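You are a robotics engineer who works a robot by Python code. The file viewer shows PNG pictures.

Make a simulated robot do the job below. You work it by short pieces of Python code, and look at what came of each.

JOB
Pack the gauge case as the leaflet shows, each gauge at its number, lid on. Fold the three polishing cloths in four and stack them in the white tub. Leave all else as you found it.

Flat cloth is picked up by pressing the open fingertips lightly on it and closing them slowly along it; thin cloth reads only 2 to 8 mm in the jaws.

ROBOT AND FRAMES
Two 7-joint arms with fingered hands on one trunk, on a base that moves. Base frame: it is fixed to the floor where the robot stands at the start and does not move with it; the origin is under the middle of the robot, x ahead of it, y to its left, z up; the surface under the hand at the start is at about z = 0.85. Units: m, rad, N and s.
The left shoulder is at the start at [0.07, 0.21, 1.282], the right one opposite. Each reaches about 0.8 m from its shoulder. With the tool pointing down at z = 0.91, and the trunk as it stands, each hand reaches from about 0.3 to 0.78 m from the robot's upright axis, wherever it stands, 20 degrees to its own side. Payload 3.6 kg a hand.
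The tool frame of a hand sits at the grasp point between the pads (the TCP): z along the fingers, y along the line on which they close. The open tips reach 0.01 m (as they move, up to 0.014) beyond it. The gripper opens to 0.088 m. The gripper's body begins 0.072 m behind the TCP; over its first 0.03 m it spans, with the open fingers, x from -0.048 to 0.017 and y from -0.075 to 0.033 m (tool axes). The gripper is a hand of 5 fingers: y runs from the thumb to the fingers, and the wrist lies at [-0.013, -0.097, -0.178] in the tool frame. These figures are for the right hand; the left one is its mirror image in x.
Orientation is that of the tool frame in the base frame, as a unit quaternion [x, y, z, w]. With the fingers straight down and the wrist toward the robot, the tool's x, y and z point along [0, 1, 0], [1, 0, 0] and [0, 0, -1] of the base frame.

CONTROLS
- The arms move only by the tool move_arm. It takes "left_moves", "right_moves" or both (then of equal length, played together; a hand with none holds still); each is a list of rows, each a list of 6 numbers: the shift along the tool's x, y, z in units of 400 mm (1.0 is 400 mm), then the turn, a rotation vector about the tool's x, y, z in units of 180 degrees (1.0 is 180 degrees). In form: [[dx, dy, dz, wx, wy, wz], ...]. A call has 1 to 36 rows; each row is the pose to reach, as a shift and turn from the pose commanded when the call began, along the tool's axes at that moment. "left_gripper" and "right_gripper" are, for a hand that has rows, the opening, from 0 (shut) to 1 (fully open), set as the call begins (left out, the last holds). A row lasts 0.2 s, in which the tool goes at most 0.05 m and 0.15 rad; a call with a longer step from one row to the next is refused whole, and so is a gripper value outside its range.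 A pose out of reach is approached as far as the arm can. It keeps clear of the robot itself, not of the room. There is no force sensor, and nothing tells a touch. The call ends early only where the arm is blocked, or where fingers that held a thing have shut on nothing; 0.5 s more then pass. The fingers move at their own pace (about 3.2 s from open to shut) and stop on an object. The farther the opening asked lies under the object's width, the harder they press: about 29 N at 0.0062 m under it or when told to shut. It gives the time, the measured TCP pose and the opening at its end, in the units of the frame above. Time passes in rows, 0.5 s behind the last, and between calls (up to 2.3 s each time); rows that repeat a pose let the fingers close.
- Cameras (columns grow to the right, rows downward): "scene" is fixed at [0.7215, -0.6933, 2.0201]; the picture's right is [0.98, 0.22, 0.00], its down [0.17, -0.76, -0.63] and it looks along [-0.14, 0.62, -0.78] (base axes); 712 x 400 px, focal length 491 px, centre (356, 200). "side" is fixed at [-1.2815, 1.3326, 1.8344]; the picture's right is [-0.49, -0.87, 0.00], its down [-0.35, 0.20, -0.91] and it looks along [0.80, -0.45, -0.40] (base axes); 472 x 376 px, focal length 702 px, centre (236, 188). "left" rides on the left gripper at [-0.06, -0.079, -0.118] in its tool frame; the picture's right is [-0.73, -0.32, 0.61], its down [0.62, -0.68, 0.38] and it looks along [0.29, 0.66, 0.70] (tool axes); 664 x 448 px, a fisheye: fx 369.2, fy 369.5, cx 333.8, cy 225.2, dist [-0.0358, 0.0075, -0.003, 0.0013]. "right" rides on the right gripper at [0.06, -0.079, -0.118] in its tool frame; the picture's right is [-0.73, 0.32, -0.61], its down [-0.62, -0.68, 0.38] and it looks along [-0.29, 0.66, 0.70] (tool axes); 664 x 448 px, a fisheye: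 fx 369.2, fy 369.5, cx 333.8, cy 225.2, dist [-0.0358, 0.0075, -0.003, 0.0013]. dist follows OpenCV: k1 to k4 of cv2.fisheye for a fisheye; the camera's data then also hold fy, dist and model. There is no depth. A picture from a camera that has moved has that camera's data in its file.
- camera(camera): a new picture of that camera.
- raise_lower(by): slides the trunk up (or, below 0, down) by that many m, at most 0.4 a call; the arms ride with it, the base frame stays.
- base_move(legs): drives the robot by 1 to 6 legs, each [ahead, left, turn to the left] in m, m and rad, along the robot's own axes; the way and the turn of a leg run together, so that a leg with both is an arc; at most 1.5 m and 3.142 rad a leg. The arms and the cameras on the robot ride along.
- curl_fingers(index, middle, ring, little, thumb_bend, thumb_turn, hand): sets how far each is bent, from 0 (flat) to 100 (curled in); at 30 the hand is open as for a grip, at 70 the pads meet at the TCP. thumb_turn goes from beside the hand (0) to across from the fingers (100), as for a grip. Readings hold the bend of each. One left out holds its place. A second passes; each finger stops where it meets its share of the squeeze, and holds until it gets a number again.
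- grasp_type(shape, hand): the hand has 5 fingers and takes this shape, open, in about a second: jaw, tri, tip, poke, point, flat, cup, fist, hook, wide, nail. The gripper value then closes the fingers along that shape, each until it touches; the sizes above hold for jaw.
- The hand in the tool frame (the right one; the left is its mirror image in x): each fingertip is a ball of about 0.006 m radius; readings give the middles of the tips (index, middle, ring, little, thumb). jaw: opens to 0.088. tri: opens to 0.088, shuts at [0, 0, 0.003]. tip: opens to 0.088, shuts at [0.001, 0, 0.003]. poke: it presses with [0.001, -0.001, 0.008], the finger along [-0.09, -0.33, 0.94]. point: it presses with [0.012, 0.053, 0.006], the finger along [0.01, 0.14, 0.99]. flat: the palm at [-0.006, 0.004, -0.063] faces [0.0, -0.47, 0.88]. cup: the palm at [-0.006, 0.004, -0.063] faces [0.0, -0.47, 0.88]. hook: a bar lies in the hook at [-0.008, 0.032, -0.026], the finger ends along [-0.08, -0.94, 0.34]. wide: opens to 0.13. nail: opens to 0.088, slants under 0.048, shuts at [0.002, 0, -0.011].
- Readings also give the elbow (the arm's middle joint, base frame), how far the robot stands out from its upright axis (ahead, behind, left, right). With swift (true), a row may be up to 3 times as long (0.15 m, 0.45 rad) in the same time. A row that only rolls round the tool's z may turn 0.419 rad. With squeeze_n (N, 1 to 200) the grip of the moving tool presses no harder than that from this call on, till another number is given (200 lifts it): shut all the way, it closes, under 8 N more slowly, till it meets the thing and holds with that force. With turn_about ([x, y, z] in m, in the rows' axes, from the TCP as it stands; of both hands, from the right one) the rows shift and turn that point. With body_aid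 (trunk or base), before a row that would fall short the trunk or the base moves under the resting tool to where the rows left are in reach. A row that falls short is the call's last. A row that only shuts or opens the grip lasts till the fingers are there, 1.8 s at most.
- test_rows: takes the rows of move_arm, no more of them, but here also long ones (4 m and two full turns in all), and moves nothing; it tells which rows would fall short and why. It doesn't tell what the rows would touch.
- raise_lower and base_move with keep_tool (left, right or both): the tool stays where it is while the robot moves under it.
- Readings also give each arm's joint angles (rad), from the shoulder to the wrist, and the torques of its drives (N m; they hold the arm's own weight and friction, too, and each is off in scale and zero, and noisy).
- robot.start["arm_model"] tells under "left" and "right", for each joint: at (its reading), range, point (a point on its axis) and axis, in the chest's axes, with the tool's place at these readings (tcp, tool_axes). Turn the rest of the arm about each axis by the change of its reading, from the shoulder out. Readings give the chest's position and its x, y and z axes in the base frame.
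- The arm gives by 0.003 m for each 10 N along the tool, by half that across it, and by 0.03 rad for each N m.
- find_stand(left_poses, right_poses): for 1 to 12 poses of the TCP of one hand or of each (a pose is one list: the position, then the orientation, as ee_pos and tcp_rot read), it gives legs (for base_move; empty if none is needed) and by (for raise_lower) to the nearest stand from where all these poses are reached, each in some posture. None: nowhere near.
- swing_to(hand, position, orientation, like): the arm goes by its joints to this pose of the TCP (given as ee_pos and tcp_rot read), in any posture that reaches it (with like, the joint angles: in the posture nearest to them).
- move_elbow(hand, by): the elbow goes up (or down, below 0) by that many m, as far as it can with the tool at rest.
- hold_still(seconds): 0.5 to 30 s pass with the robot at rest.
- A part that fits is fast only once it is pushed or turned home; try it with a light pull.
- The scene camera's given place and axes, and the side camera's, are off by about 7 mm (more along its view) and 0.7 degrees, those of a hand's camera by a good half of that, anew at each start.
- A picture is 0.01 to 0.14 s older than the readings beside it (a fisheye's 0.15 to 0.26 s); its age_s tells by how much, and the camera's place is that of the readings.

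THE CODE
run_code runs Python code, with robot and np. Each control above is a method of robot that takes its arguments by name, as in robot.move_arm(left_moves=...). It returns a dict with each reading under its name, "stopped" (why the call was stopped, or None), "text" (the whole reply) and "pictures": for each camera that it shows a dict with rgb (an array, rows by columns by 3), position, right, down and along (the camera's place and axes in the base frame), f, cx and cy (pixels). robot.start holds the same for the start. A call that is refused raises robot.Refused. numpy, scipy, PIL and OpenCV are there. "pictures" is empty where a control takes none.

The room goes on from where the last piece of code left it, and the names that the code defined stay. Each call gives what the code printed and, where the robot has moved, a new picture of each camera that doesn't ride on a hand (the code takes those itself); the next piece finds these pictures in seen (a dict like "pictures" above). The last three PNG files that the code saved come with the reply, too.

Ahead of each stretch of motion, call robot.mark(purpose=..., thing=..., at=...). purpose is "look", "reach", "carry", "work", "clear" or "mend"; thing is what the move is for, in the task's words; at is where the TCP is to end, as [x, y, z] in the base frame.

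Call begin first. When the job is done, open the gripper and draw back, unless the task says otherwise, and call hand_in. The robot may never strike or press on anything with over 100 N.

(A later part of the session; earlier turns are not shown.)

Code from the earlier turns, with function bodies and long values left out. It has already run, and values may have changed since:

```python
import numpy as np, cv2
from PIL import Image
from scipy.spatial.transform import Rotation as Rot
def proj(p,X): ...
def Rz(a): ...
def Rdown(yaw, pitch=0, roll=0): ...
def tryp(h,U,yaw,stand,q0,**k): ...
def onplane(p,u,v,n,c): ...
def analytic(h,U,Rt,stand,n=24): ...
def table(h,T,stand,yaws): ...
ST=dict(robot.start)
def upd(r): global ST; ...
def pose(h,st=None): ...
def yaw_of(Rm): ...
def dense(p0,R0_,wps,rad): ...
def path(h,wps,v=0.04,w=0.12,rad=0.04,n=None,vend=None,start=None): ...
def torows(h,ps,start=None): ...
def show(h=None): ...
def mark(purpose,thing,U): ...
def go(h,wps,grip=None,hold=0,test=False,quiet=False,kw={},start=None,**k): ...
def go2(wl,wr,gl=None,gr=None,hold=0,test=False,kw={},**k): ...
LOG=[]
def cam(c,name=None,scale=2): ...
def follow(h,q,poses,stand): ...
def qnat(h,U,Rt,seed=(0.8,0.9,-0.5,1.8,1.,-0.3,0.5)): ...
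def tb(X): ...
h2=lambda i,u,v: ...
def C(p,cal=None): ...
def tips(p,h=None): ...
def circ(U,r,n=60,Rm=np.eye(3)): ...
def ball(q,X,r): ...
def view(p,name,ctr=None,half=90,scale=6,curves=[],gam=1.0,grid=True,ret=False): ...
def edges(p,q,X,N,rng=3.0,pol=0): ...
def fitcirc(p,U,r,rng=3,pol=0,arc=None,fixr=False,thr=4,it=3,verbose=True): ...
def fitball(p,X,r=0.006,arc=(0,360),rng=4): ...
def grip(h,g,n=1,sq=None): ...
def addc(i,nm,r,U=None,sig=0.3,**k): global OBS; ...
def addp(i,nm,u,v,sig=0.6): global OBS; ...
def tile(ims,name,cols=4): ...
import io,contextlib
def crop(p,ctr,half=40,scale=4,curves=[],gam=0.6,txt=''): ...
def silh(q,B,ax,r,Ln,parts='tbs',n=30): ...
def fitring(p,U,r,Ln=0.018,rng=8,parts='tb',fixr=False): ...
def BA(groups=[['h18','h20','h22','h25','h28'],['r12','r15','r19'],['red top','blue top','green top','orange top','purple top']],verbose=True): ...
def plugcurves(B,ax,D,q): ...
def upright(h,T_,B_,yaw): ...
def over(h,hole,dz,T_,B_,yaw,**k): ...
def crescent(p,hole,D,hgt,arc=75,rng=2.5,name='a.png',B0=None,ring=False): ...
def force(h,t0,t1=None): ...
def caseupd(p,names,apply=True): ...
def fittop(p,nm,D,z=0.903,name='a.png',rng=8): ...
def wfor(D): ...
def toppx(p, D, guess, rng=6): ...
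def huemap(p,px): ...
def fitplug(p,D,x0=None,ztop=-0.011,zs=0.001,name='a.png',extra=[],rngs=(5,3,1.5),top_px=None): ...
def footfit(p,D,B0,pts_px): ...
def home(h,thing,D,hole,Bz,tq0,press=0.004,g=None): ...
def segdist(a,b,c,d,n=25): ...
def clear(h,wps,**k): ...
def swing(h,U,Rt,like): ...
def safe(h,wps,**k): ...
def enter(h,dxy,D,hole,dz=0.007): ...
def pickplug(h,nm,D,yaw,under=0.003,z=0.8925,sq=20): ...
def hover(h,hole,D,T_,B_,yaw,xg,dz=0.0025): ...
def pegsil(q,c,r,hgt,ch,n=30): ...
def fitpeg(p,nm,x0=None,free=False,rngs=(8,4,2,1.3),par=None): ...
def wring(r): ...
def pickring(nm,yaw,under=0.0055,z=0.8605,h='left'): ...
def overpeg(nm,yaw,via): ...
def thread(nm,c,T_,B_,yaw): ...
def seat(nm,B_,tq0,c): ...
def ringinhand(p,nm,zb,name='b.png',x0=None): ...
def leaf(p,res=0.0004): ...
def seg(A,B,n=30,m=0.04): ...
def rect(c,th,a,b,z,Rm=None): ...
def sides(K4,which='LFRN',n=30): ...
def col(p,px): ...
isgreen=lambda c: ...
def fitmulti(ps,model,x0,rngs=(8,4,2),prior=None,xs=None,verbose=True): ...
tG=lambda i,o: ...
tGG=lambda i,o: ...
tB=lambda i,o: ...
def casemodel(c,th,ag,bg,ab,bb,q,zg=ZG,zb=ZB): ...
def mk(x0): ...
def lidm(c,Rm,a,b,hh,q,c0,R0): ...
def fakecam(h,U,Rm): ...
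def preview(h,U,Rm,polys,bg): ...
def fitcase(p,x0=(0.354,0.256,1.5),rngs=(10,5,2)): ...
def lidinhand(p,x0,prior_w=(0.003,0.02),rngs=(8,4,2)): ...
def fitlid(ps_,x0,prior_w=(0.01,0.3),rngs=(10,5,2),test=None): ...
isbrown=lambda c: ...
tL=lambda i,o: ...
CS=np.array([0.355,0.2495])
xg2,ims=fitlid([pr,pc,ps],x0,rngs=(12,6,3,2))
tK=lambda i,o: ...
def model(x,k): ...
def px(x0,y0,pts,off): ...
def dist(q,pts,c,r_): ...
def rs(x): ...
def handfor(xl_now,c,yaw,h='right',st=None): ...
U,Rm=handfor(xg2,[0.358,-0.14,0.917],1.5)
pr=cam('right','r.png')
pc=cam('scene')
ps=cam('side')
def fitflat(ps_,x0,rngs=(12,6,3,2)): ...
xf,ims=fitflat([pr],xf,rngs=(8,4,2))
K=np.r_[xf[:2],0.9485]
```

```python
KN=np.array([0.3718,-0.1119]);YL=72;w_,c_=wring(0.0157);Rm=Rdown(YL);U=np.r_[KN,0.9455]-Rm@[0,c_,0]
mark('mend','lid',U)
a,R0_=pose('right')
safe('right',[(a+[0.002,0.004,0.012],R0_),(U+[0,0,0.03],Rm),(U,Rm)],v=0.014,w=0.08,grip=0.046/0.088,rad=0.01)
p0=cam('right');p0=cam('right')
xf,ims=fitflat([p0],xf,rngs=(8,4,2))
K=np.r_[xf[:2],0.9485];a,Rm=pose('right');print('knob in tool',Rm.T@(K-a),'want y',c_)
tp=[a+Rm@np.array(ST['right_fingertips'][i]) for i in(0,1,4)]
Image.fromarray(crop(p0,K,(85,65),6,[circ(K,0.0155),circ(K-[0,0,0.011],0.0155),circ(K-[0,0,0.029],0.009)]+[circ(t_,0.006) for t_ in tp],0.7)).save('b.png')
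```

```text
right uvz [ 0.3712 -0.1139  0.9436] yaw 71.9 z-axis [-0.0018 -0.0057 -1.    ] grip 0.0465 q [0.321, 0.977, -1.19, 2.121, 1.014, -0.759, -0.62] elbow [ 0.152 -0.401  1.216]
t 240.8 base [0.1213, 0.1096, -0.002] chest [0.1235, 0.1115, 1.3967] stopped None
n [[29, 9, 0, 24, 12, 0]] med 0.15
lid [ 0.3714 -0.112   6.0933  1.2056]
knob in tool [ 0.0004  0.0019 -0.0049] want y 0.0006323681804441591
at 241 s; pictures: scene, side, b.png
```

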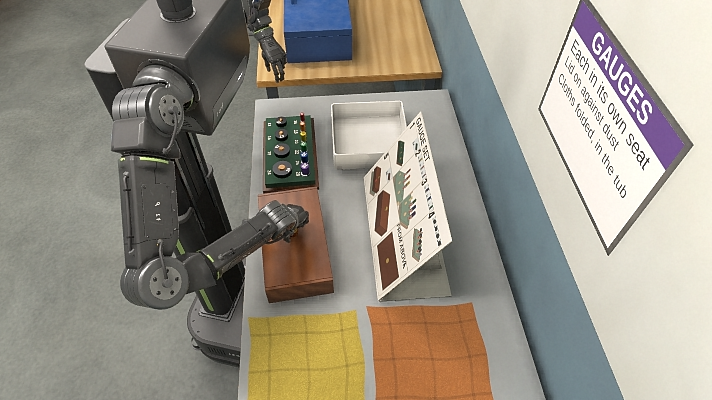

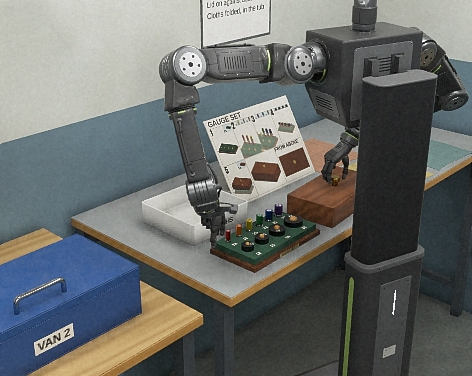

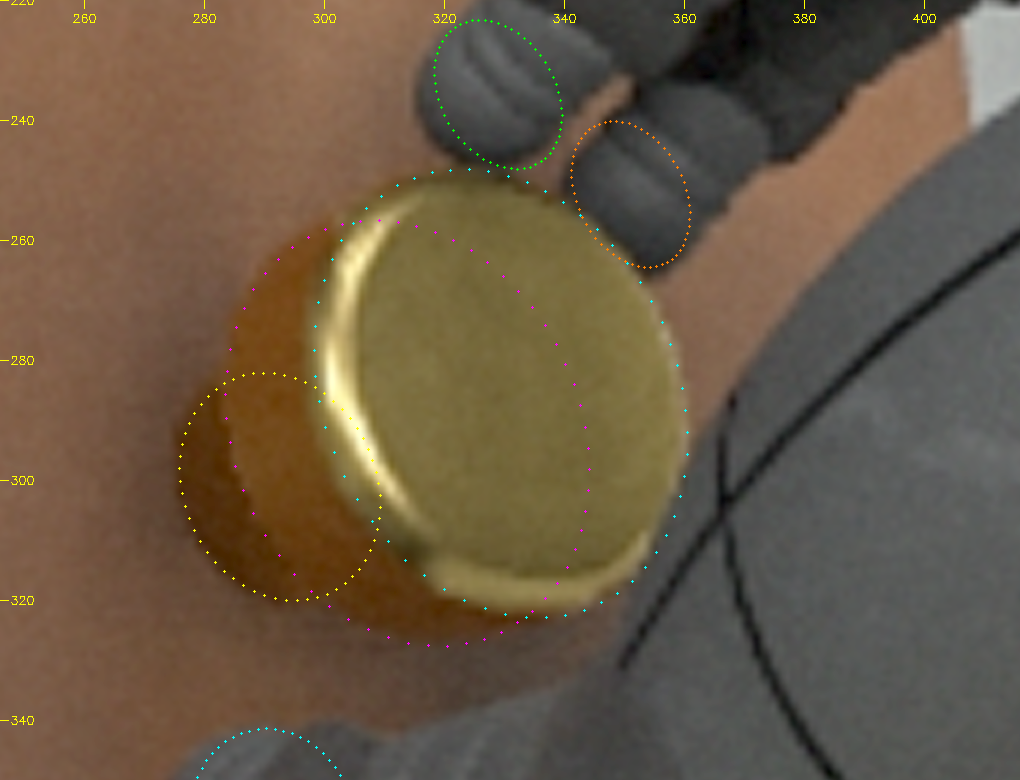

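```python
row=[0.0004/0.4,0.0012/0.4,-0.0014/0.4,0,0,0]
upd(robot.move_arm(right_moves=[row,row],right_gripper=(w_-0.0065)/0.088,squeeze_n=29));show('right');print(ST['right_fingertips'])
p1=cam('right');p1=cam('right')
xg,ims=fitlid([p1],[xf[0],xf[1],0.9192,0,0,np.radians(6.1)],prior_w=(0.002,0.03),rngs=(8,4,2))
a,Rm=pose('right');tp=[a+Rm@np.array(ST['right_fingertips'][i]) for i in(0,1,4)]
Image.fromarray(crop(p1,K,(85,65),6,[circ(K,0.0155),circ(K-[0,0,0.011],0.0155),circ(K-[0,0,0.029],0.009)]+[circ(t_,0.006) for t_ in tp],0.7)).save('b.png')
```

```text
right uvz [ 0.3712 -0.1119  0.9453] yaw 71.9 z-axis [-0.0024 -0.0076 -1.    ] grip 0.0288 q [0.321, 0.976, -1.189, 2.128, 1.007, -0.764, -0.609] elbow [ 0.153 -0.401  1.216]
t 241.8 base [0.1213, 0.1096, -0.002] chest [0.1235, 0.1119, 1.3967] stopped None
[[0.0069, 0.0188, 0.0028], [-0.0074, 0.0197, 0.0026], [-0.0214, -0.006, -0.047], [-0.0307, -0.0074, -0.0524], [-0.0008, -0.018, 0.002]]
n [[29, 9, 0, 22]] med 0.12
lid top [ 0.3716 -0.1111  0.9199] rot deg [-0.0385 -0.1996  6.1791]
at 242 s; pictures: scene, side, b.png
```

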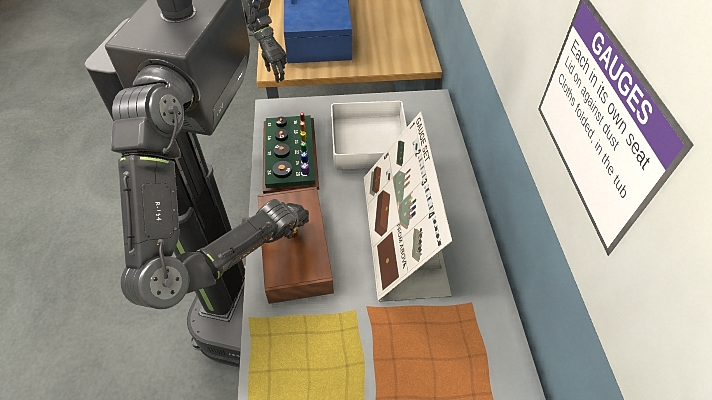

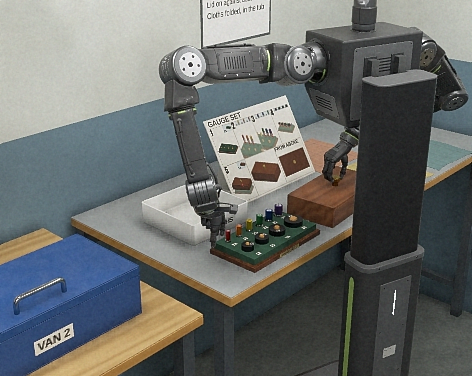

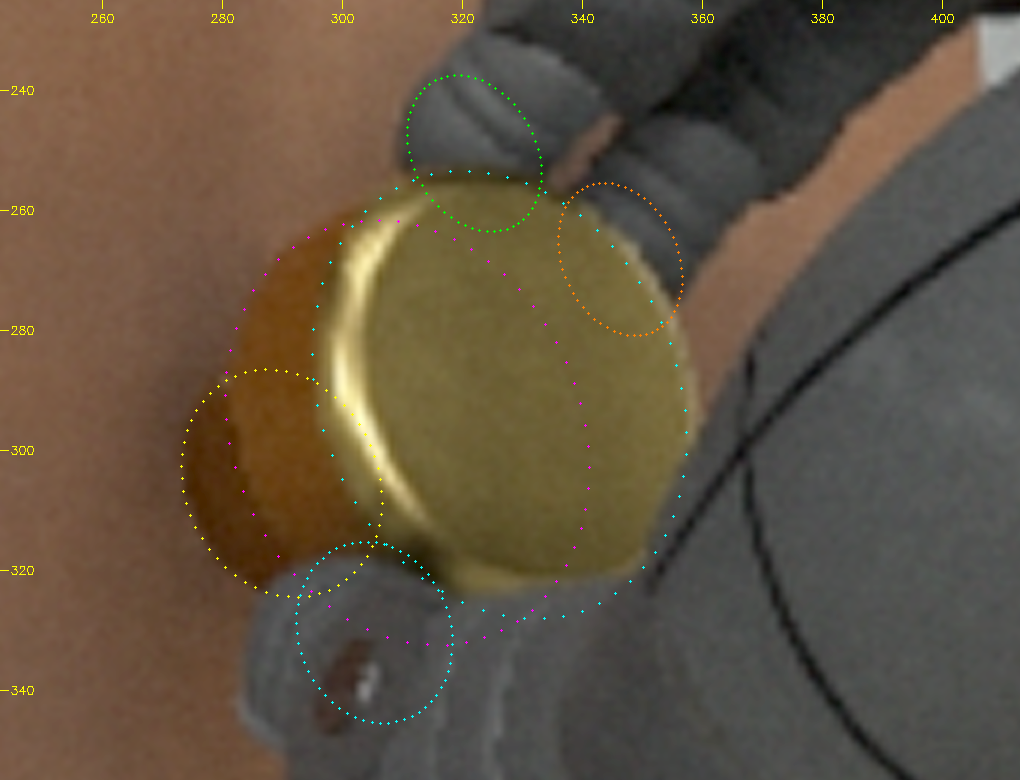

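```python
mark('carry','lid',np.r_[CS,0.962])
rows=[[0,0,-z_/0.4,0,0,0] for z_ in(0,0,0.001,0.004,0.009,0.013,0.015)]
upd(robot.move_arm(right_moves=rows));show('right');print(ST['right_fingertips'],ST['right_joint torques'])
p2=cam('right');p2=cam('right');pc=cam('scene');ps=cam('side')
x0=xg.copy();x0[2]+=0.015
xg2,ims=fitlid([p2,pc,ps],x0,rngs=(10,5,2))
def knobview(p,x):
    Rl=Rot.from_rotvec(x[3:]).as_matrix();a,Rm=pose('right',p['st']);tp=[a+Rm@np.array(p['st']['right_fingertips'][i]) for i in(0,1,4)]
    cz=lambda z_,r_:x[:3]+(circ(np.array([0,0,z_]),r_))@Rl.T
    print('tips in lid frame',[np.round(Rl.T@(t_-x[:3])*1000,1) for t_ in tp])
    return crop(p,(325,290),(85,65),5,[cz(0.029,0.0155),cz(0.018,0.0155),cz(0,0.009)],0.7)
tile([knobview(p1,xg),knobview(p2,xg2)],'b.png',2);Image.fromarray(ims[0]).save('a.png')
```

```text
right uvz [ 0.3719 -0.1124  0.9602] yaw 71.9 z-axis [-0.0018 -0.0057 -1.    ] grip 0.0207 q [0.335, 0.995, -1.175, 2.173, 1.012, -0.792, -0.583] elbow [ 0.153 -0.405  1.221]
t 243.9 base [0.1213, 0.1096, -0.002] chest [0.1235, 0.1115, 1.3967] stopped stopped in row 7 (right hand): the held thing left the tool; the commanded pose is now the measured one
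[[0.0074, 0.0176, 0.0043], [-0.0061, 0.0182, 0.0025], [-0.0214, -0.006, -0.047], [-0.0307, -0.0074, -0.0524], [0.0003, -0.0174, 0.0019]] [5.84, 4.76, 3.23, 4.07, 0.31, 0.13, -0.01]
n [[29, 8, 0, 23], [2, 29, 30, 16, 12, 12], [23, 21, 9, 12, 12, 0]] med 0.25
lid top [ 0.3715 -0.1134  0.9202] rot deg [ 0.0364 -0.17    5.9895]
tips in lid frame [array([ 1. , 19.2, 22.5]), array([14.4, 14.1, 22.7]), array([ -7.1, -17.5,  23.6])]
tips in lid frame [array([ 1. , 20. , 35.6]), array([13.6, 15. , 37.4]), array([ -6.8, -14.8,  38.3])]
at 244 s; pictures: scene, side, b.png, a.png
```

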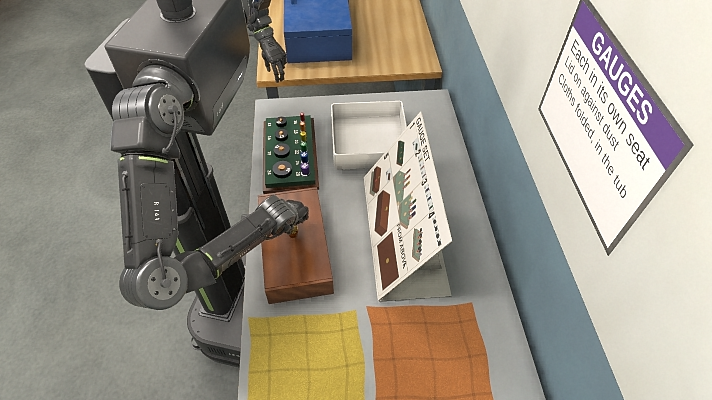

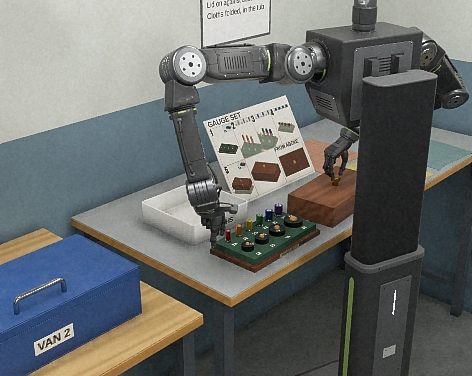

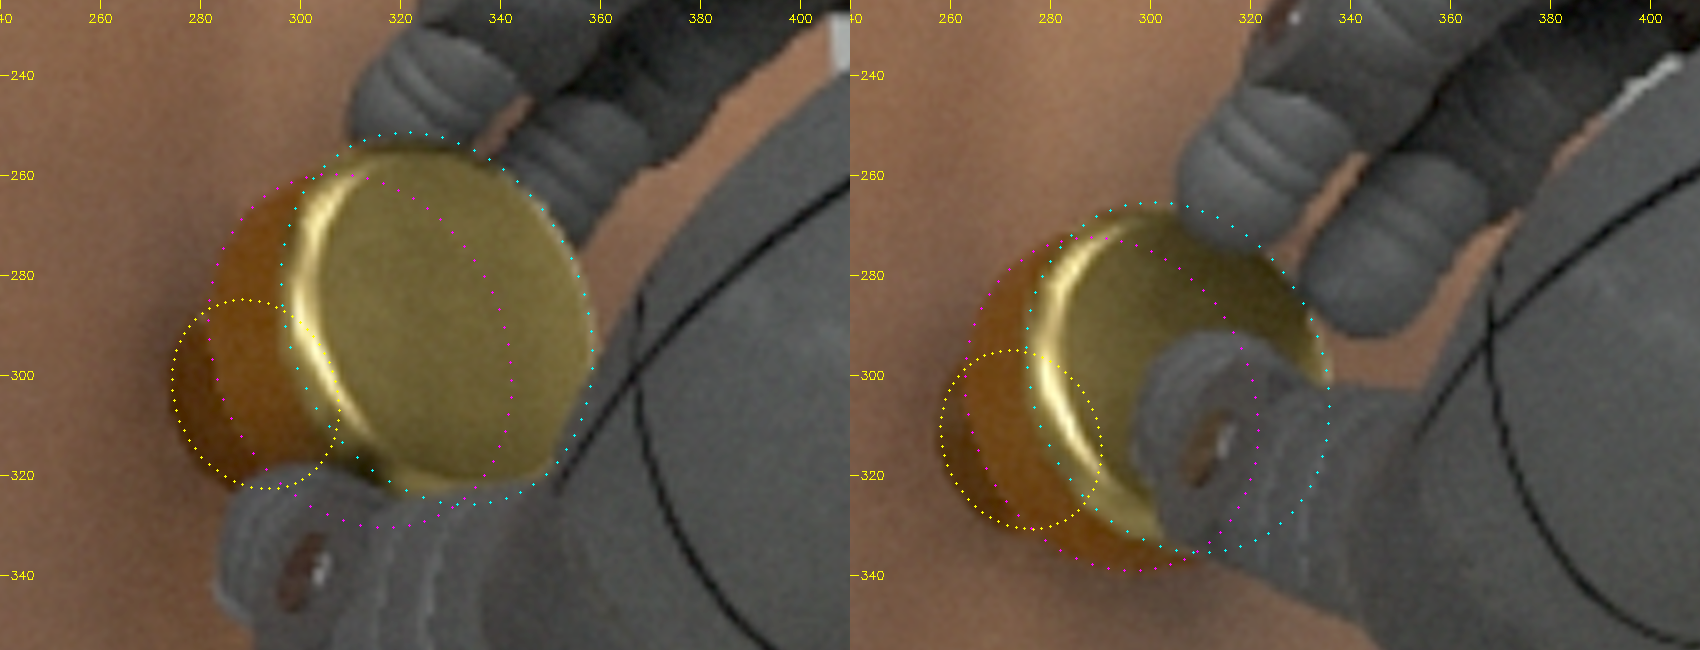

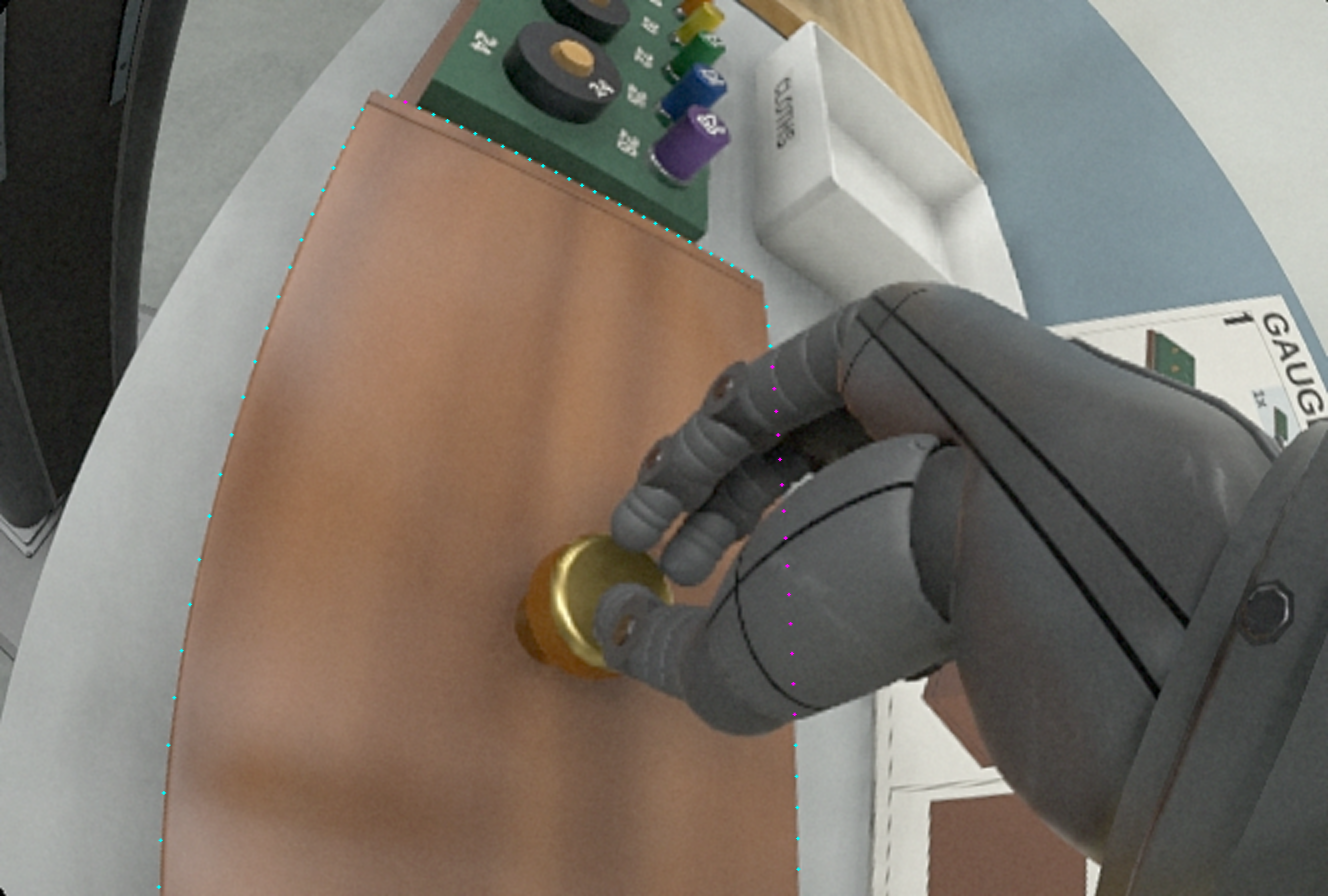

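```python
KN=xg2[:2].copy();KN[1]+=0.0003;Rm=Rdown(YL);U=np.r_[KN,0.9305]-Rm@[0,0.0009,0]
mark('mend','lid',U)
a,R0_=pose('right')
ps_=[(a+[0,0,0.002],Rm)]+[(np.r_[U[:2],z_],Rm) for z_ in(0.962,0.962,0.961,0.956,0.947,0.938,0.9325,0.9305)]
upd(robot.move_arm(right_moves=torows('right',ps_),right_gripper=0.048/0.088));show('right')
p0=cam('right');p0=cam('right')
xf,ims=fitflat([p0],[KN[0],KN[1],6.0],rngs=(8,4,2))
K=np.r_[xf[:2],0.9485];a,Rm=pose('right');print('knob in tool',Rm.T@(K-a))
xg=np.r_[xf[:2],0.918+xf[3]/1000,0,0,np.radians(xf[2])]
Image.fromarray(knobview(p0,xg)).save('b.png')
```

```text
right uvz [ 0.3711 -0.1138  0.9305] yaw 71.9 z-axis [-0.0032  0.0031 -1.    ] grip 0.0468 q [0.312, 0.962, -1.201, 2.073, 1.031, -0.728, -0.66] elbow [ 0.153 -0.398  1.212]
t 246.2 base [0.1213, 0.1096, -0.002] chest [0.1235, 0.1116, 1.3967] stopped None
n [[29, 9, 0, 22]] med 0.14
lid [ 0.3716 -0.1138  6.1297  0.9879]
knob in tool [-0.0005  0.0002 -0.018 ]
tips in lid frame [array([ 5.9, 30.8,  7.7]), array([18.1, 25.1,  7.6]), array([-13.5, -28.4,   9. ])]
at 246 s; pictures: scene, side, b.png
```

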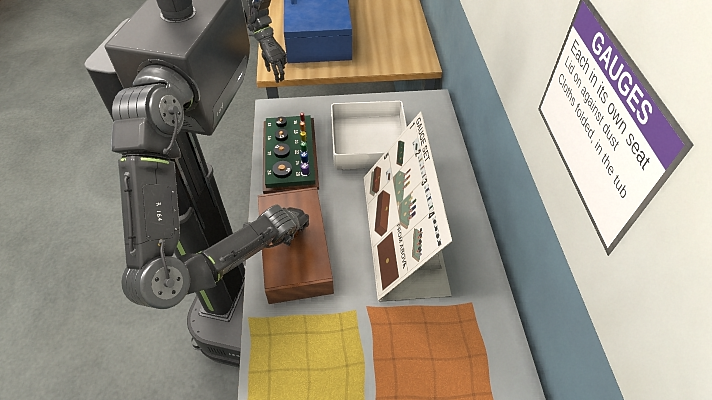

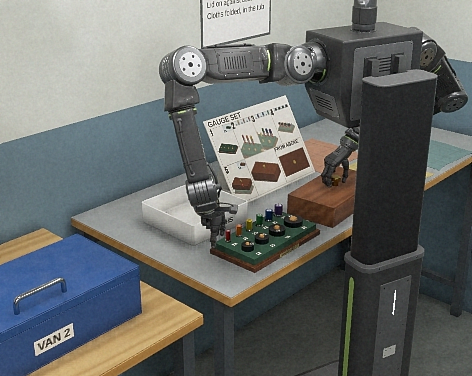

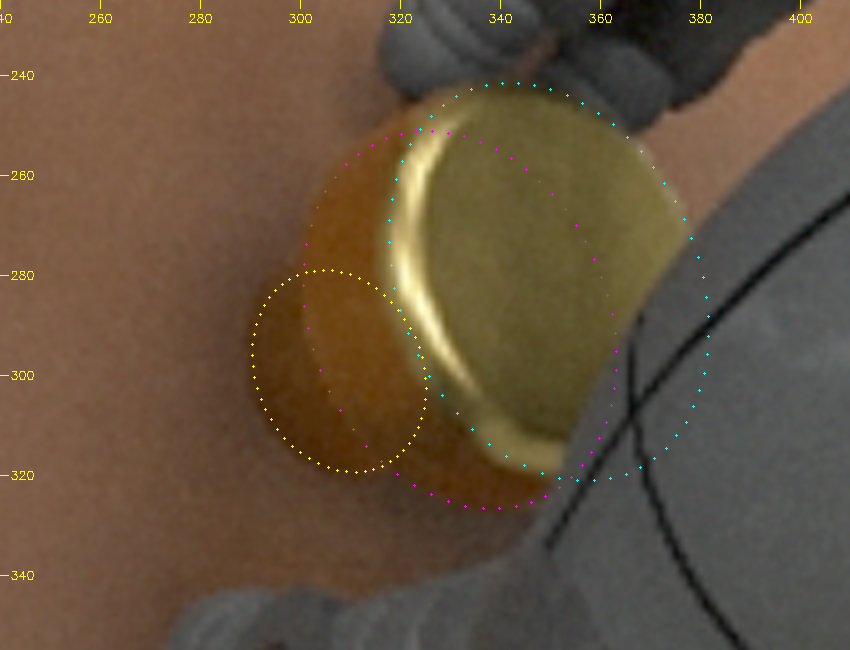

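```python
grip('right',0.007/0.088,n=2,sq=29)
p1=cam('right');p1=cam('right');pc=cam('scene');ps=cam('side');print(ST['right_bend'],ST['right_joint torques'])
xg1,ims=fitlid([p1,pc,ps],xg+[0,0,0.002,0,0,0],rngs=(12,6,3,2))
Image.fromarray(ims[0]).save('a.png');Image.fromarray(knobview(p1,xg1)).save('b.png')
```

```text
t 248.1 grip 0.0138 tips [[0.0094, 0.0104, 0.002], [-0.0079, 0.0143, 0.0032], [-0.0003, -0.0112, 0.001]] stopped None [ 0.3706 -0.1138  0.9304]
[67.0, 64.0, 99.0, 100.0, 62.0, 100.0] [6.48, 4.06, 3.45, 3.61, 0.32, 0.03, 0.05]
n [[28, 8, 0, 23, 12, 0], [1, 29, 30, 17, 12, 12], [24, 20, 9, 13, 12, 0]] med 0.25
lid top [ 0.3703 -0.1137  0.9215] rot deg [0.0608 0.3332 4.8282]
tips in lid frame [array([-4.3, 13.2,  7. ]), array([13.1, 10. ,  5.9]), array([ -3.8, -10.5,   7.7])]
at 248 s; pictures: scene, side, a.png, b.png
```

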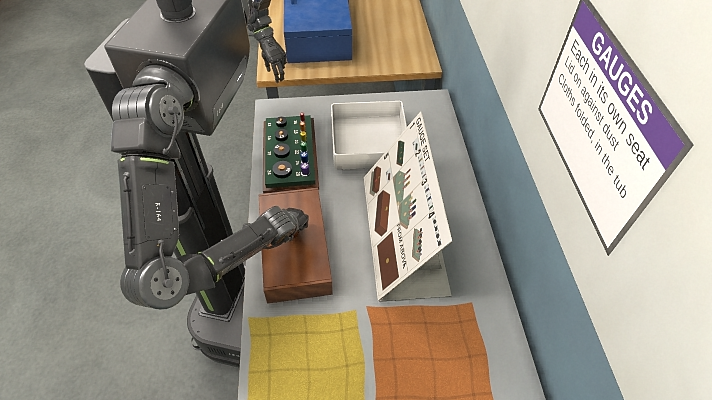

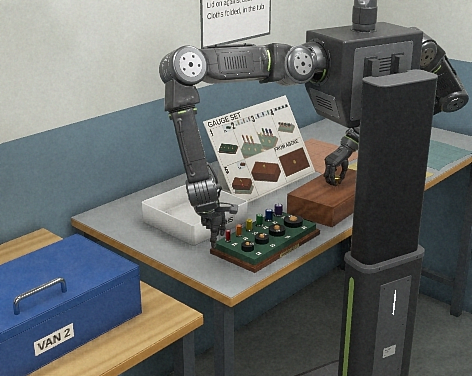

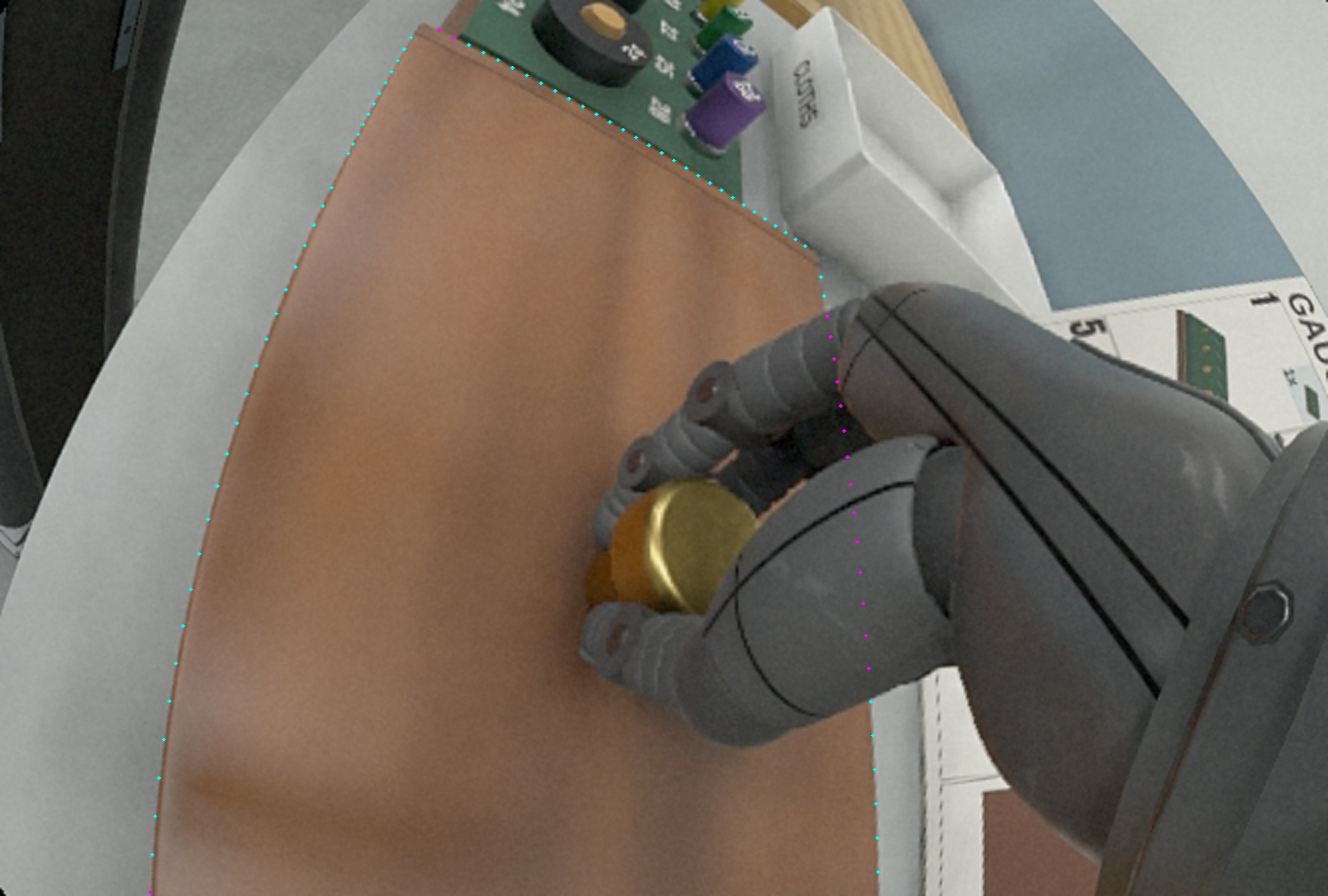

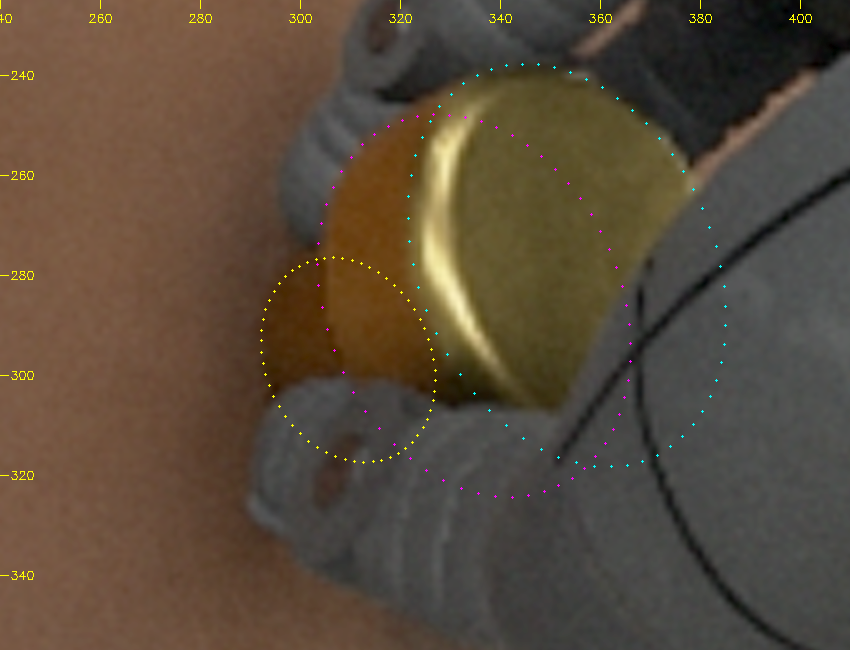

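```python
mark('carry','lid',np.r_[CS,0.947])
rows=[[0,0,-z_/0.4,0,0,0] for z_ in(0.002,0.007,0.013,0.018,0.02)]
upd(robot.move_arm(right_moves=rows));show('right');print(ST['right_fingertips'],ST['right_joint torques'],ST['right_bend'])
p2=cam('right');p2=cam('right');pc=cam('scene');ps=cam('side')
xg2,ims=fitlid([p2,pc,ps],xg1+[0,0,0.019,0,0,0],rngs=(12,6,3,2))
Image.fromarray(ims[0]).save('a.png');tile([knobview(p1,xg1),knobview(p2,xg2)],'b.png',2)
```

```text
right uvz [ 0.3708 -0.114   0.9509] yaw 71.9 z-axis [-0.0001  0.0063 -1.    ] grip 0.0123 q [0.325, 0.993, -1.183, 2.142, 1.033, -0.759, -0.621] elbow [ 0.152 -0.404  1.22 ]
t 249.6 base [0.1213, 0.1096, -0.002] chest [0.1237, 0.1114, 1.3967] stopped None
[[0.0061, 0.0068, 0.0026], [-0.0102, 0.0161, 0.0039], [-0.0211, -0.0046, -0.056], [-0.0308, -0.0042, -0.0595], [0.0001, -0.0095, 0.0003]] [6.14, 4.81, 4.48, 4.74, 0.46, 0.45, -0.02] [70.0, 61.0, 100.0, 100.0, 62.0, 100.0]
n [[11, 0, 0, 1], [19, 21, 30, 12, 12, 12], [30, 10, 6, 15, 12, 0]] med 0.23
lid top [ 0.3738 -0.1146  0.9404] rot deg [-1.7563  9.2677 -8.4894]
tips in lid frame [array([-4.3, 13.2,  7. ]), array([13.1, 10. ,  5.9]), array([ -3.8, -10.5,   7.7])]
tips in lid frame [array([-9.2,  7.6,  6.9]), array([ 8.4, 14. ,  8.7]), array([-6.3, -9.6,  8.8])]
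at 250 s; pictures: scene, side, a.png, b.png
```

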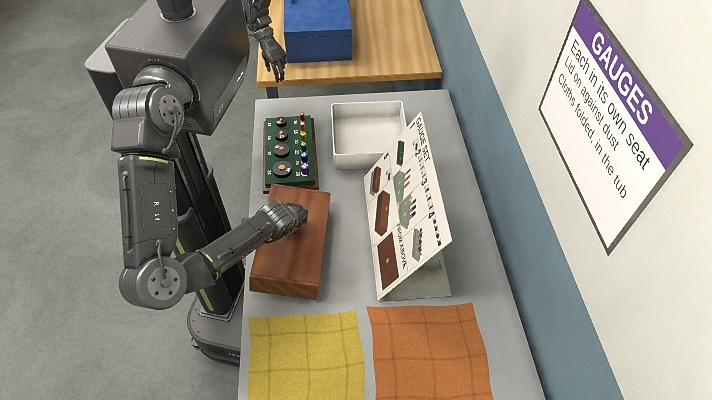

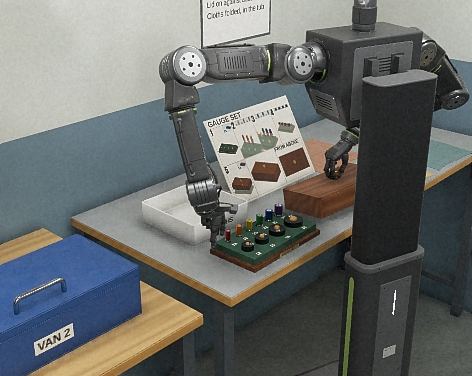

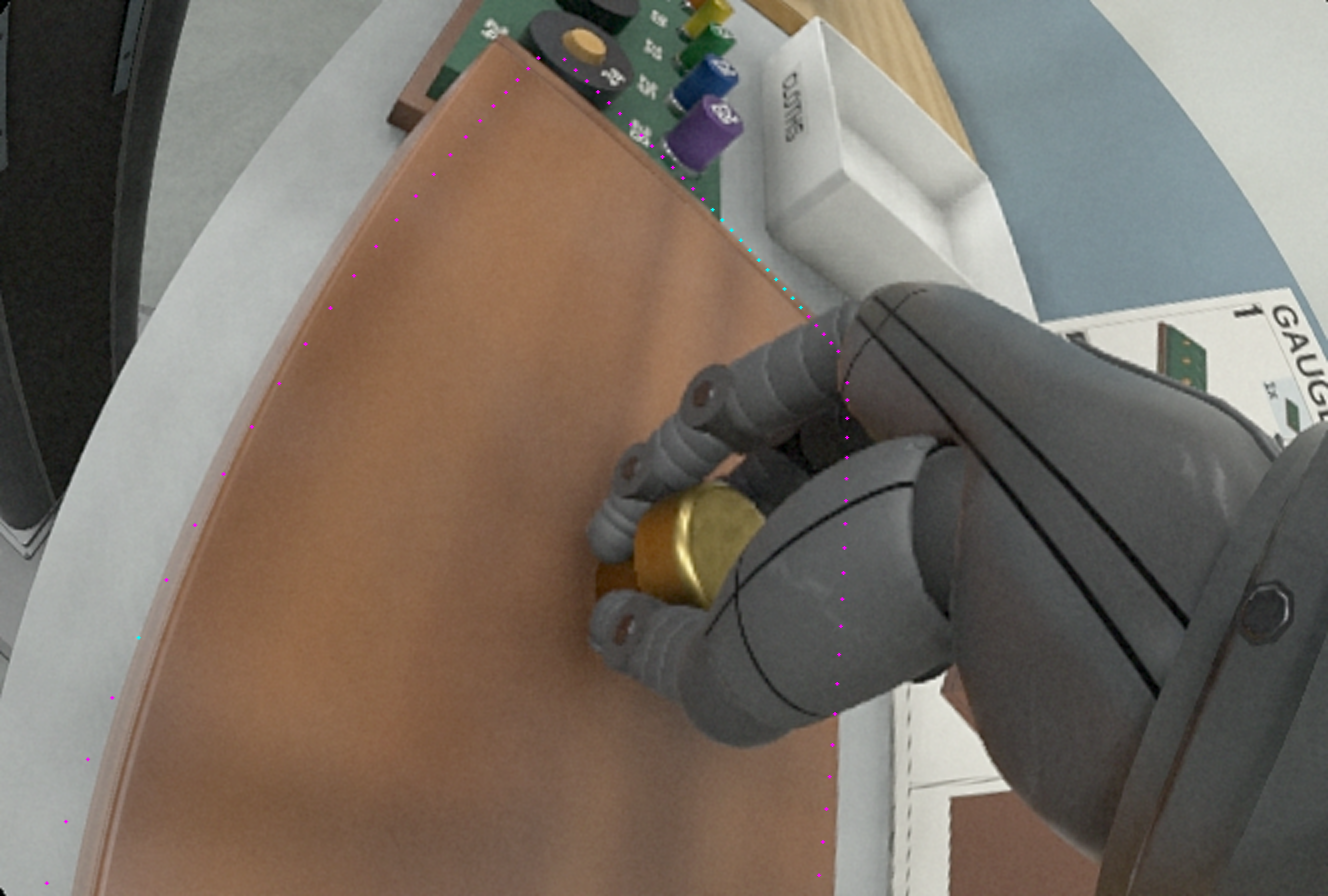

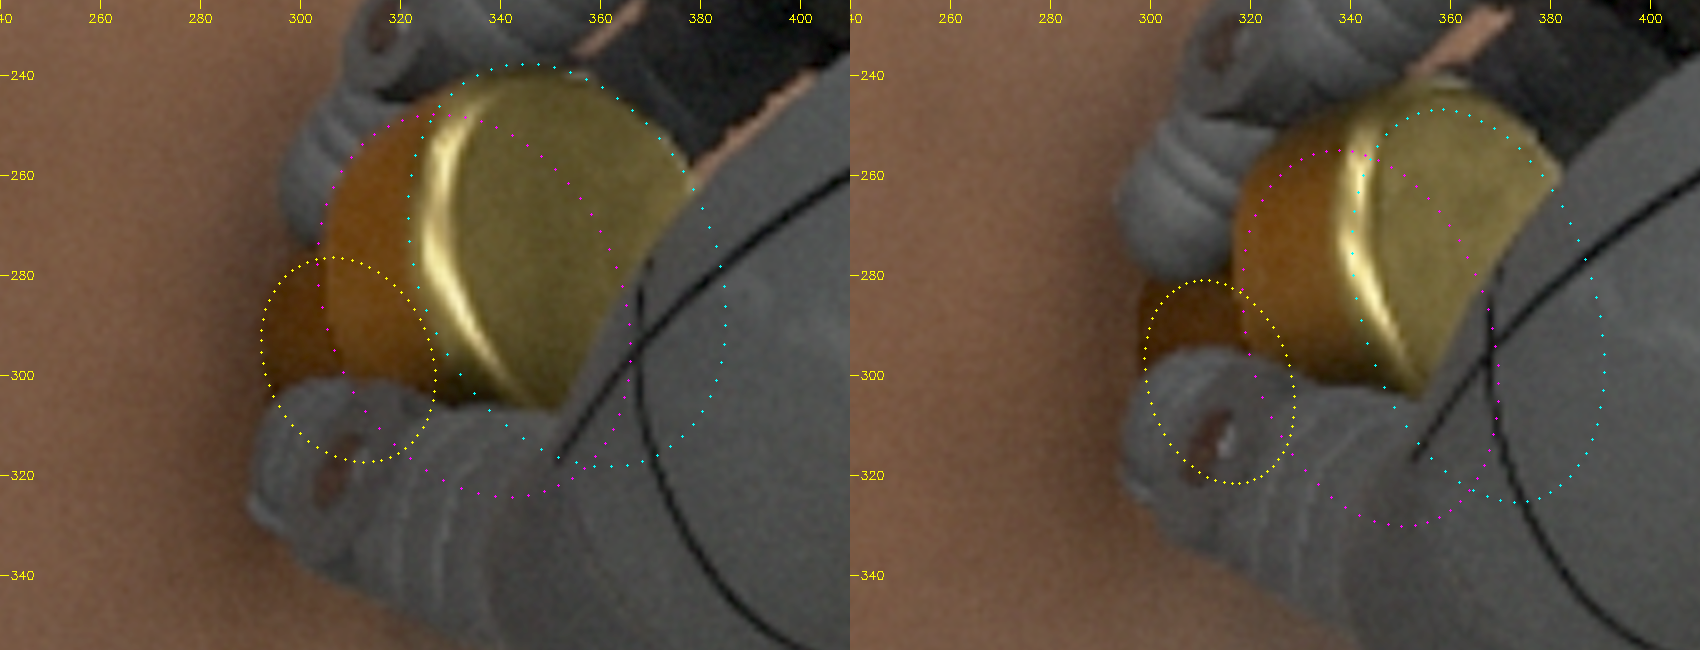

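```python
r=robot.camera(camera='right');print(r['text'][:600])
p3=cam('right');pc=cam('scene');ps=cam('side')
xg3,ims=fitlid([pc,ps],xg2,rngs=(6,3,2))
xg3,ims=fitlid([p3,pc,ps],xg3,rngs=(25,12,6,3,2))
Image.fromarray(ims[0]).save('a.png');tile([knobview(p2,xg2),knobview(p3,xg3)],'b.png',2)
```

```text
taken
n [[19, 24, 30, 12, 12, 12], [30, 12, 6, 15, 12, 0]] med 0.20
lid top [ 0.3735 -0.1145  0.9405] rot deg [-1.6517  9.1867 -8.4938]
n [[10, 3, 0, 2, 0, 0], [18, 25, 30, 12, 12, 12], [30, 13, 6, 15, 12, 0]] med 0.23
lid top [ 0.3737 -0.1146  0.9406] rot deg [-1.8371  8.8992 -8.5732]
tips in lid frame [array([-9.2,  7.6,  6.9]), array([ 8.4, 14. ,  8.7]), array([-6.3, -9.6,  8.8])]
tips in lid frame [array([-9. ,  7.6,  6.8]), array([ 8.6, 14.1,  8.5]), array([-6.1, -9.5,  8.7])]
at 250 s; pictures: a.png, b.png
```

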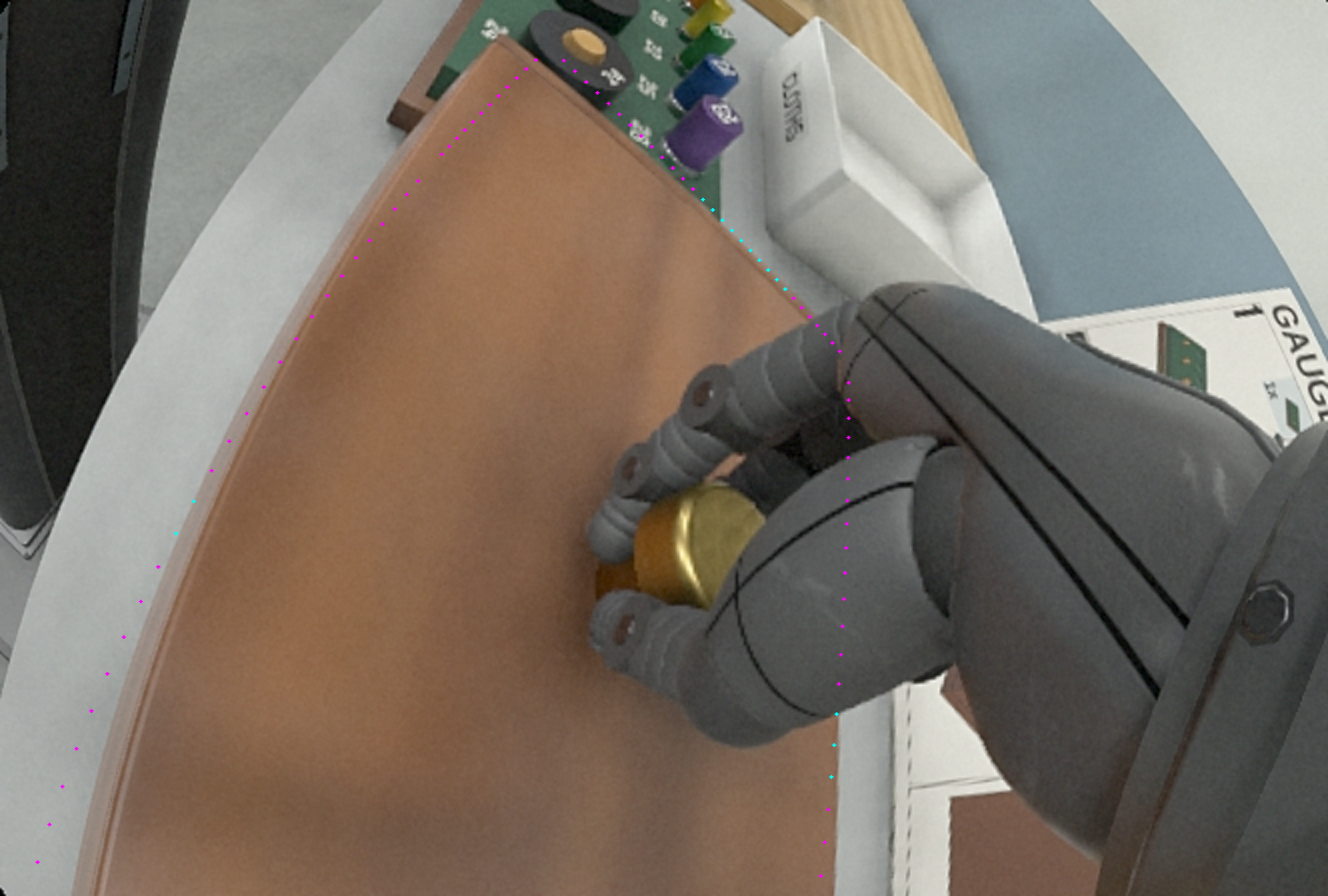

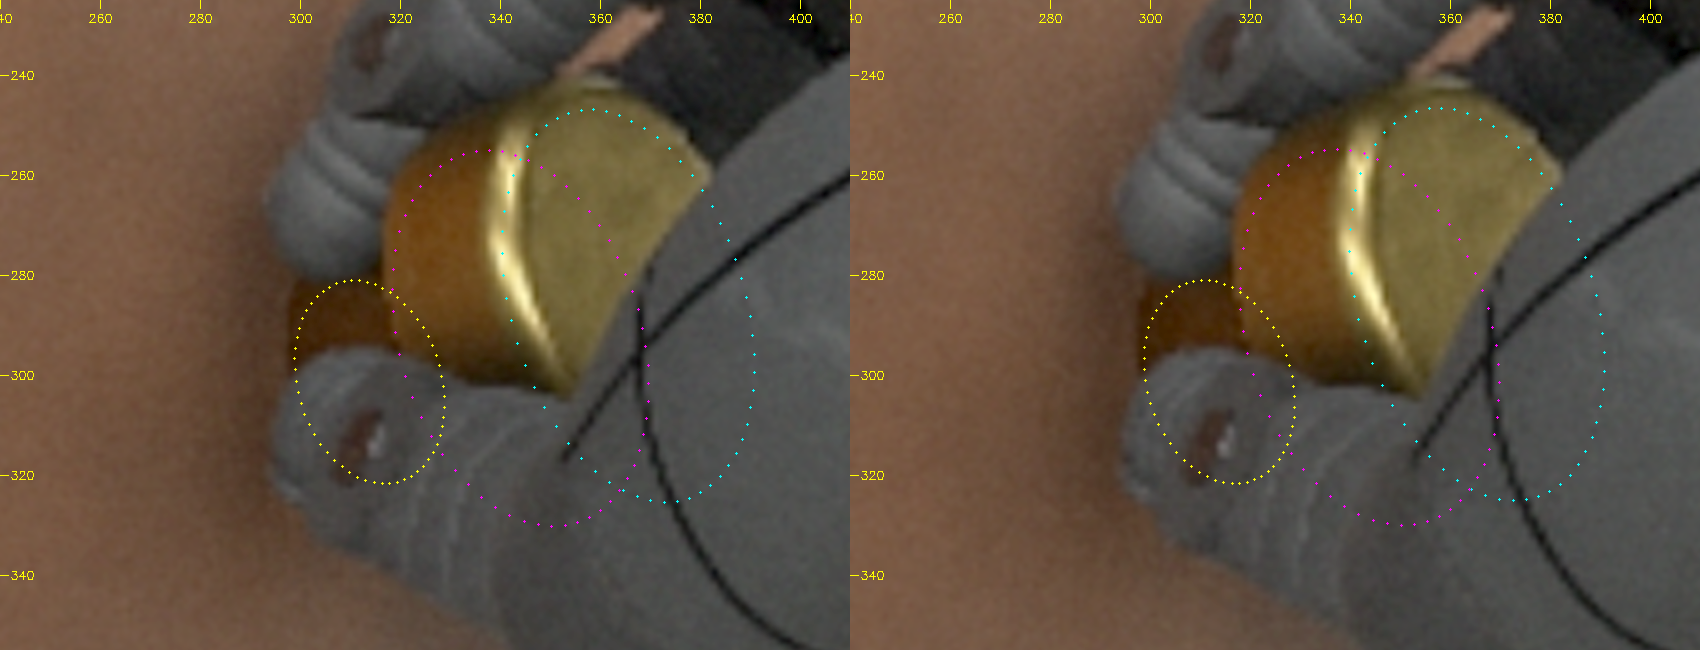

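```python
mark('mend','lid',pose('right')[0])
upd(robot.curl_fingers(hand='right',index=65,middle=66,thumb_bend=63));show('right');print(ST['right_fingertips'],ST['right_joint torques'],ST['right_bend'])
p3=cam('right');pc=cam('scene');ps=cam('side')
def lidsearch(ps_,base,tries):
    best=None
    for dx in tries:
        with contextlib.redirect_stdout(io.StringIO()):
            qs=[C(p) for p in ps_];x0=np.array(base)+np.r_[0,0,0,np.radians(dx)];R0=Rot.from_rotvec(x0[3:]).as_matrix()
            sc=0
            for p,q in zip(ps_,qs):
                for X,N,t_ in lidm(x0[:3],R0,0.1703,0.3101,0.07,q,x0[:3],R0):
                    a=proj(q,X);b=proj(q,X+0.002*N)-a;b/=np.linalg.norm(b,axis=1)[:,None]+1e-9
                    sc+=t_(col(p,a-2.5*b),col(p,a+2.5*b)).sum()
        if best is None or sc>best[0]: best=(sc,x0)
    return best[1]
import itertools
GRID=list(itertools.product(range(-12,13,4),range(-12,13,4),range(-24,25,3)))
x0=lidsearch([pc,ps],[0.372,-0.114,0.941,0,0,0],GRID);print(np.degrees(x0[3:]))
xs_,ims=fitlid([pc,ps],x0,rngs=(6,3,2))
xg3,ims=fitlid([p3,pc,ps],xs_,rngs=(12,6,3,2))
Image.fromarray(ims[0]).save('a.png');tile([knobview(p1,xg1),knobview(p3,xg3)],'b.png',2)
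```

```text
right uvz [ 0.3712 -0.1142  0.9507] yaw 71.9 z-axis [-0.0031 -0.0032 -1.    ] grip 0.0162 q [0.326, 0.988, -1.183, 2.142, 1.023, -0.771, -0.611] elbow [ 0.152 -0.404  1.219]
t 250.6 base [0.1213, 0.1096, -0.002] chest [0.1238, 0.1114, 1.3967] stopped None
[[0.0072, 0.013, 0.0007], [-0.0098, 0.012, 0.0049], [-0.0211, -0.0046, -0.056], [-0.0308, -0.0042, -0.0595], [-0.0005, -0.0172, 0.0034]] [7.64, 3.5, 4.2, 4.75, 0.49, 0.48, 0.02] [66.0, 63.0, 100.0, 100.0, 64.0, 100.0]
[ 4. -4. -6.]
n [[19, 24, 30, 14, 12, 12], [30, 16, 8, 15, 12, 0]] med 0.24
lid top [ 0.379  -0.1205  0.9334] rot deg [ 2.8953  4.8834 -5.0887]
n [[26, 6, 0, 22, 9, 0], [18, 24, 30, 11, 12, 12], [30, 18, 7, 16, 12, 0]] med 0.32
lid top [ 0.3805 -0.1212  0.9339] rot deg [ 2.032   3.6323 -5.929 ]
tips in lid frame [array([-4.3, 13.2,  7. ]), array([13.1, 10. ,  5.9]), array([ -3.8, -10.5,   7.7])]
tips in lid frame [array([-15.3,  20.7,  14.4]), array([ 1.4, 16. , 11.4]), array([-14. , -10.6,  12.9])]
at 251 s; pictures: scene, side, a.png, b.png
```

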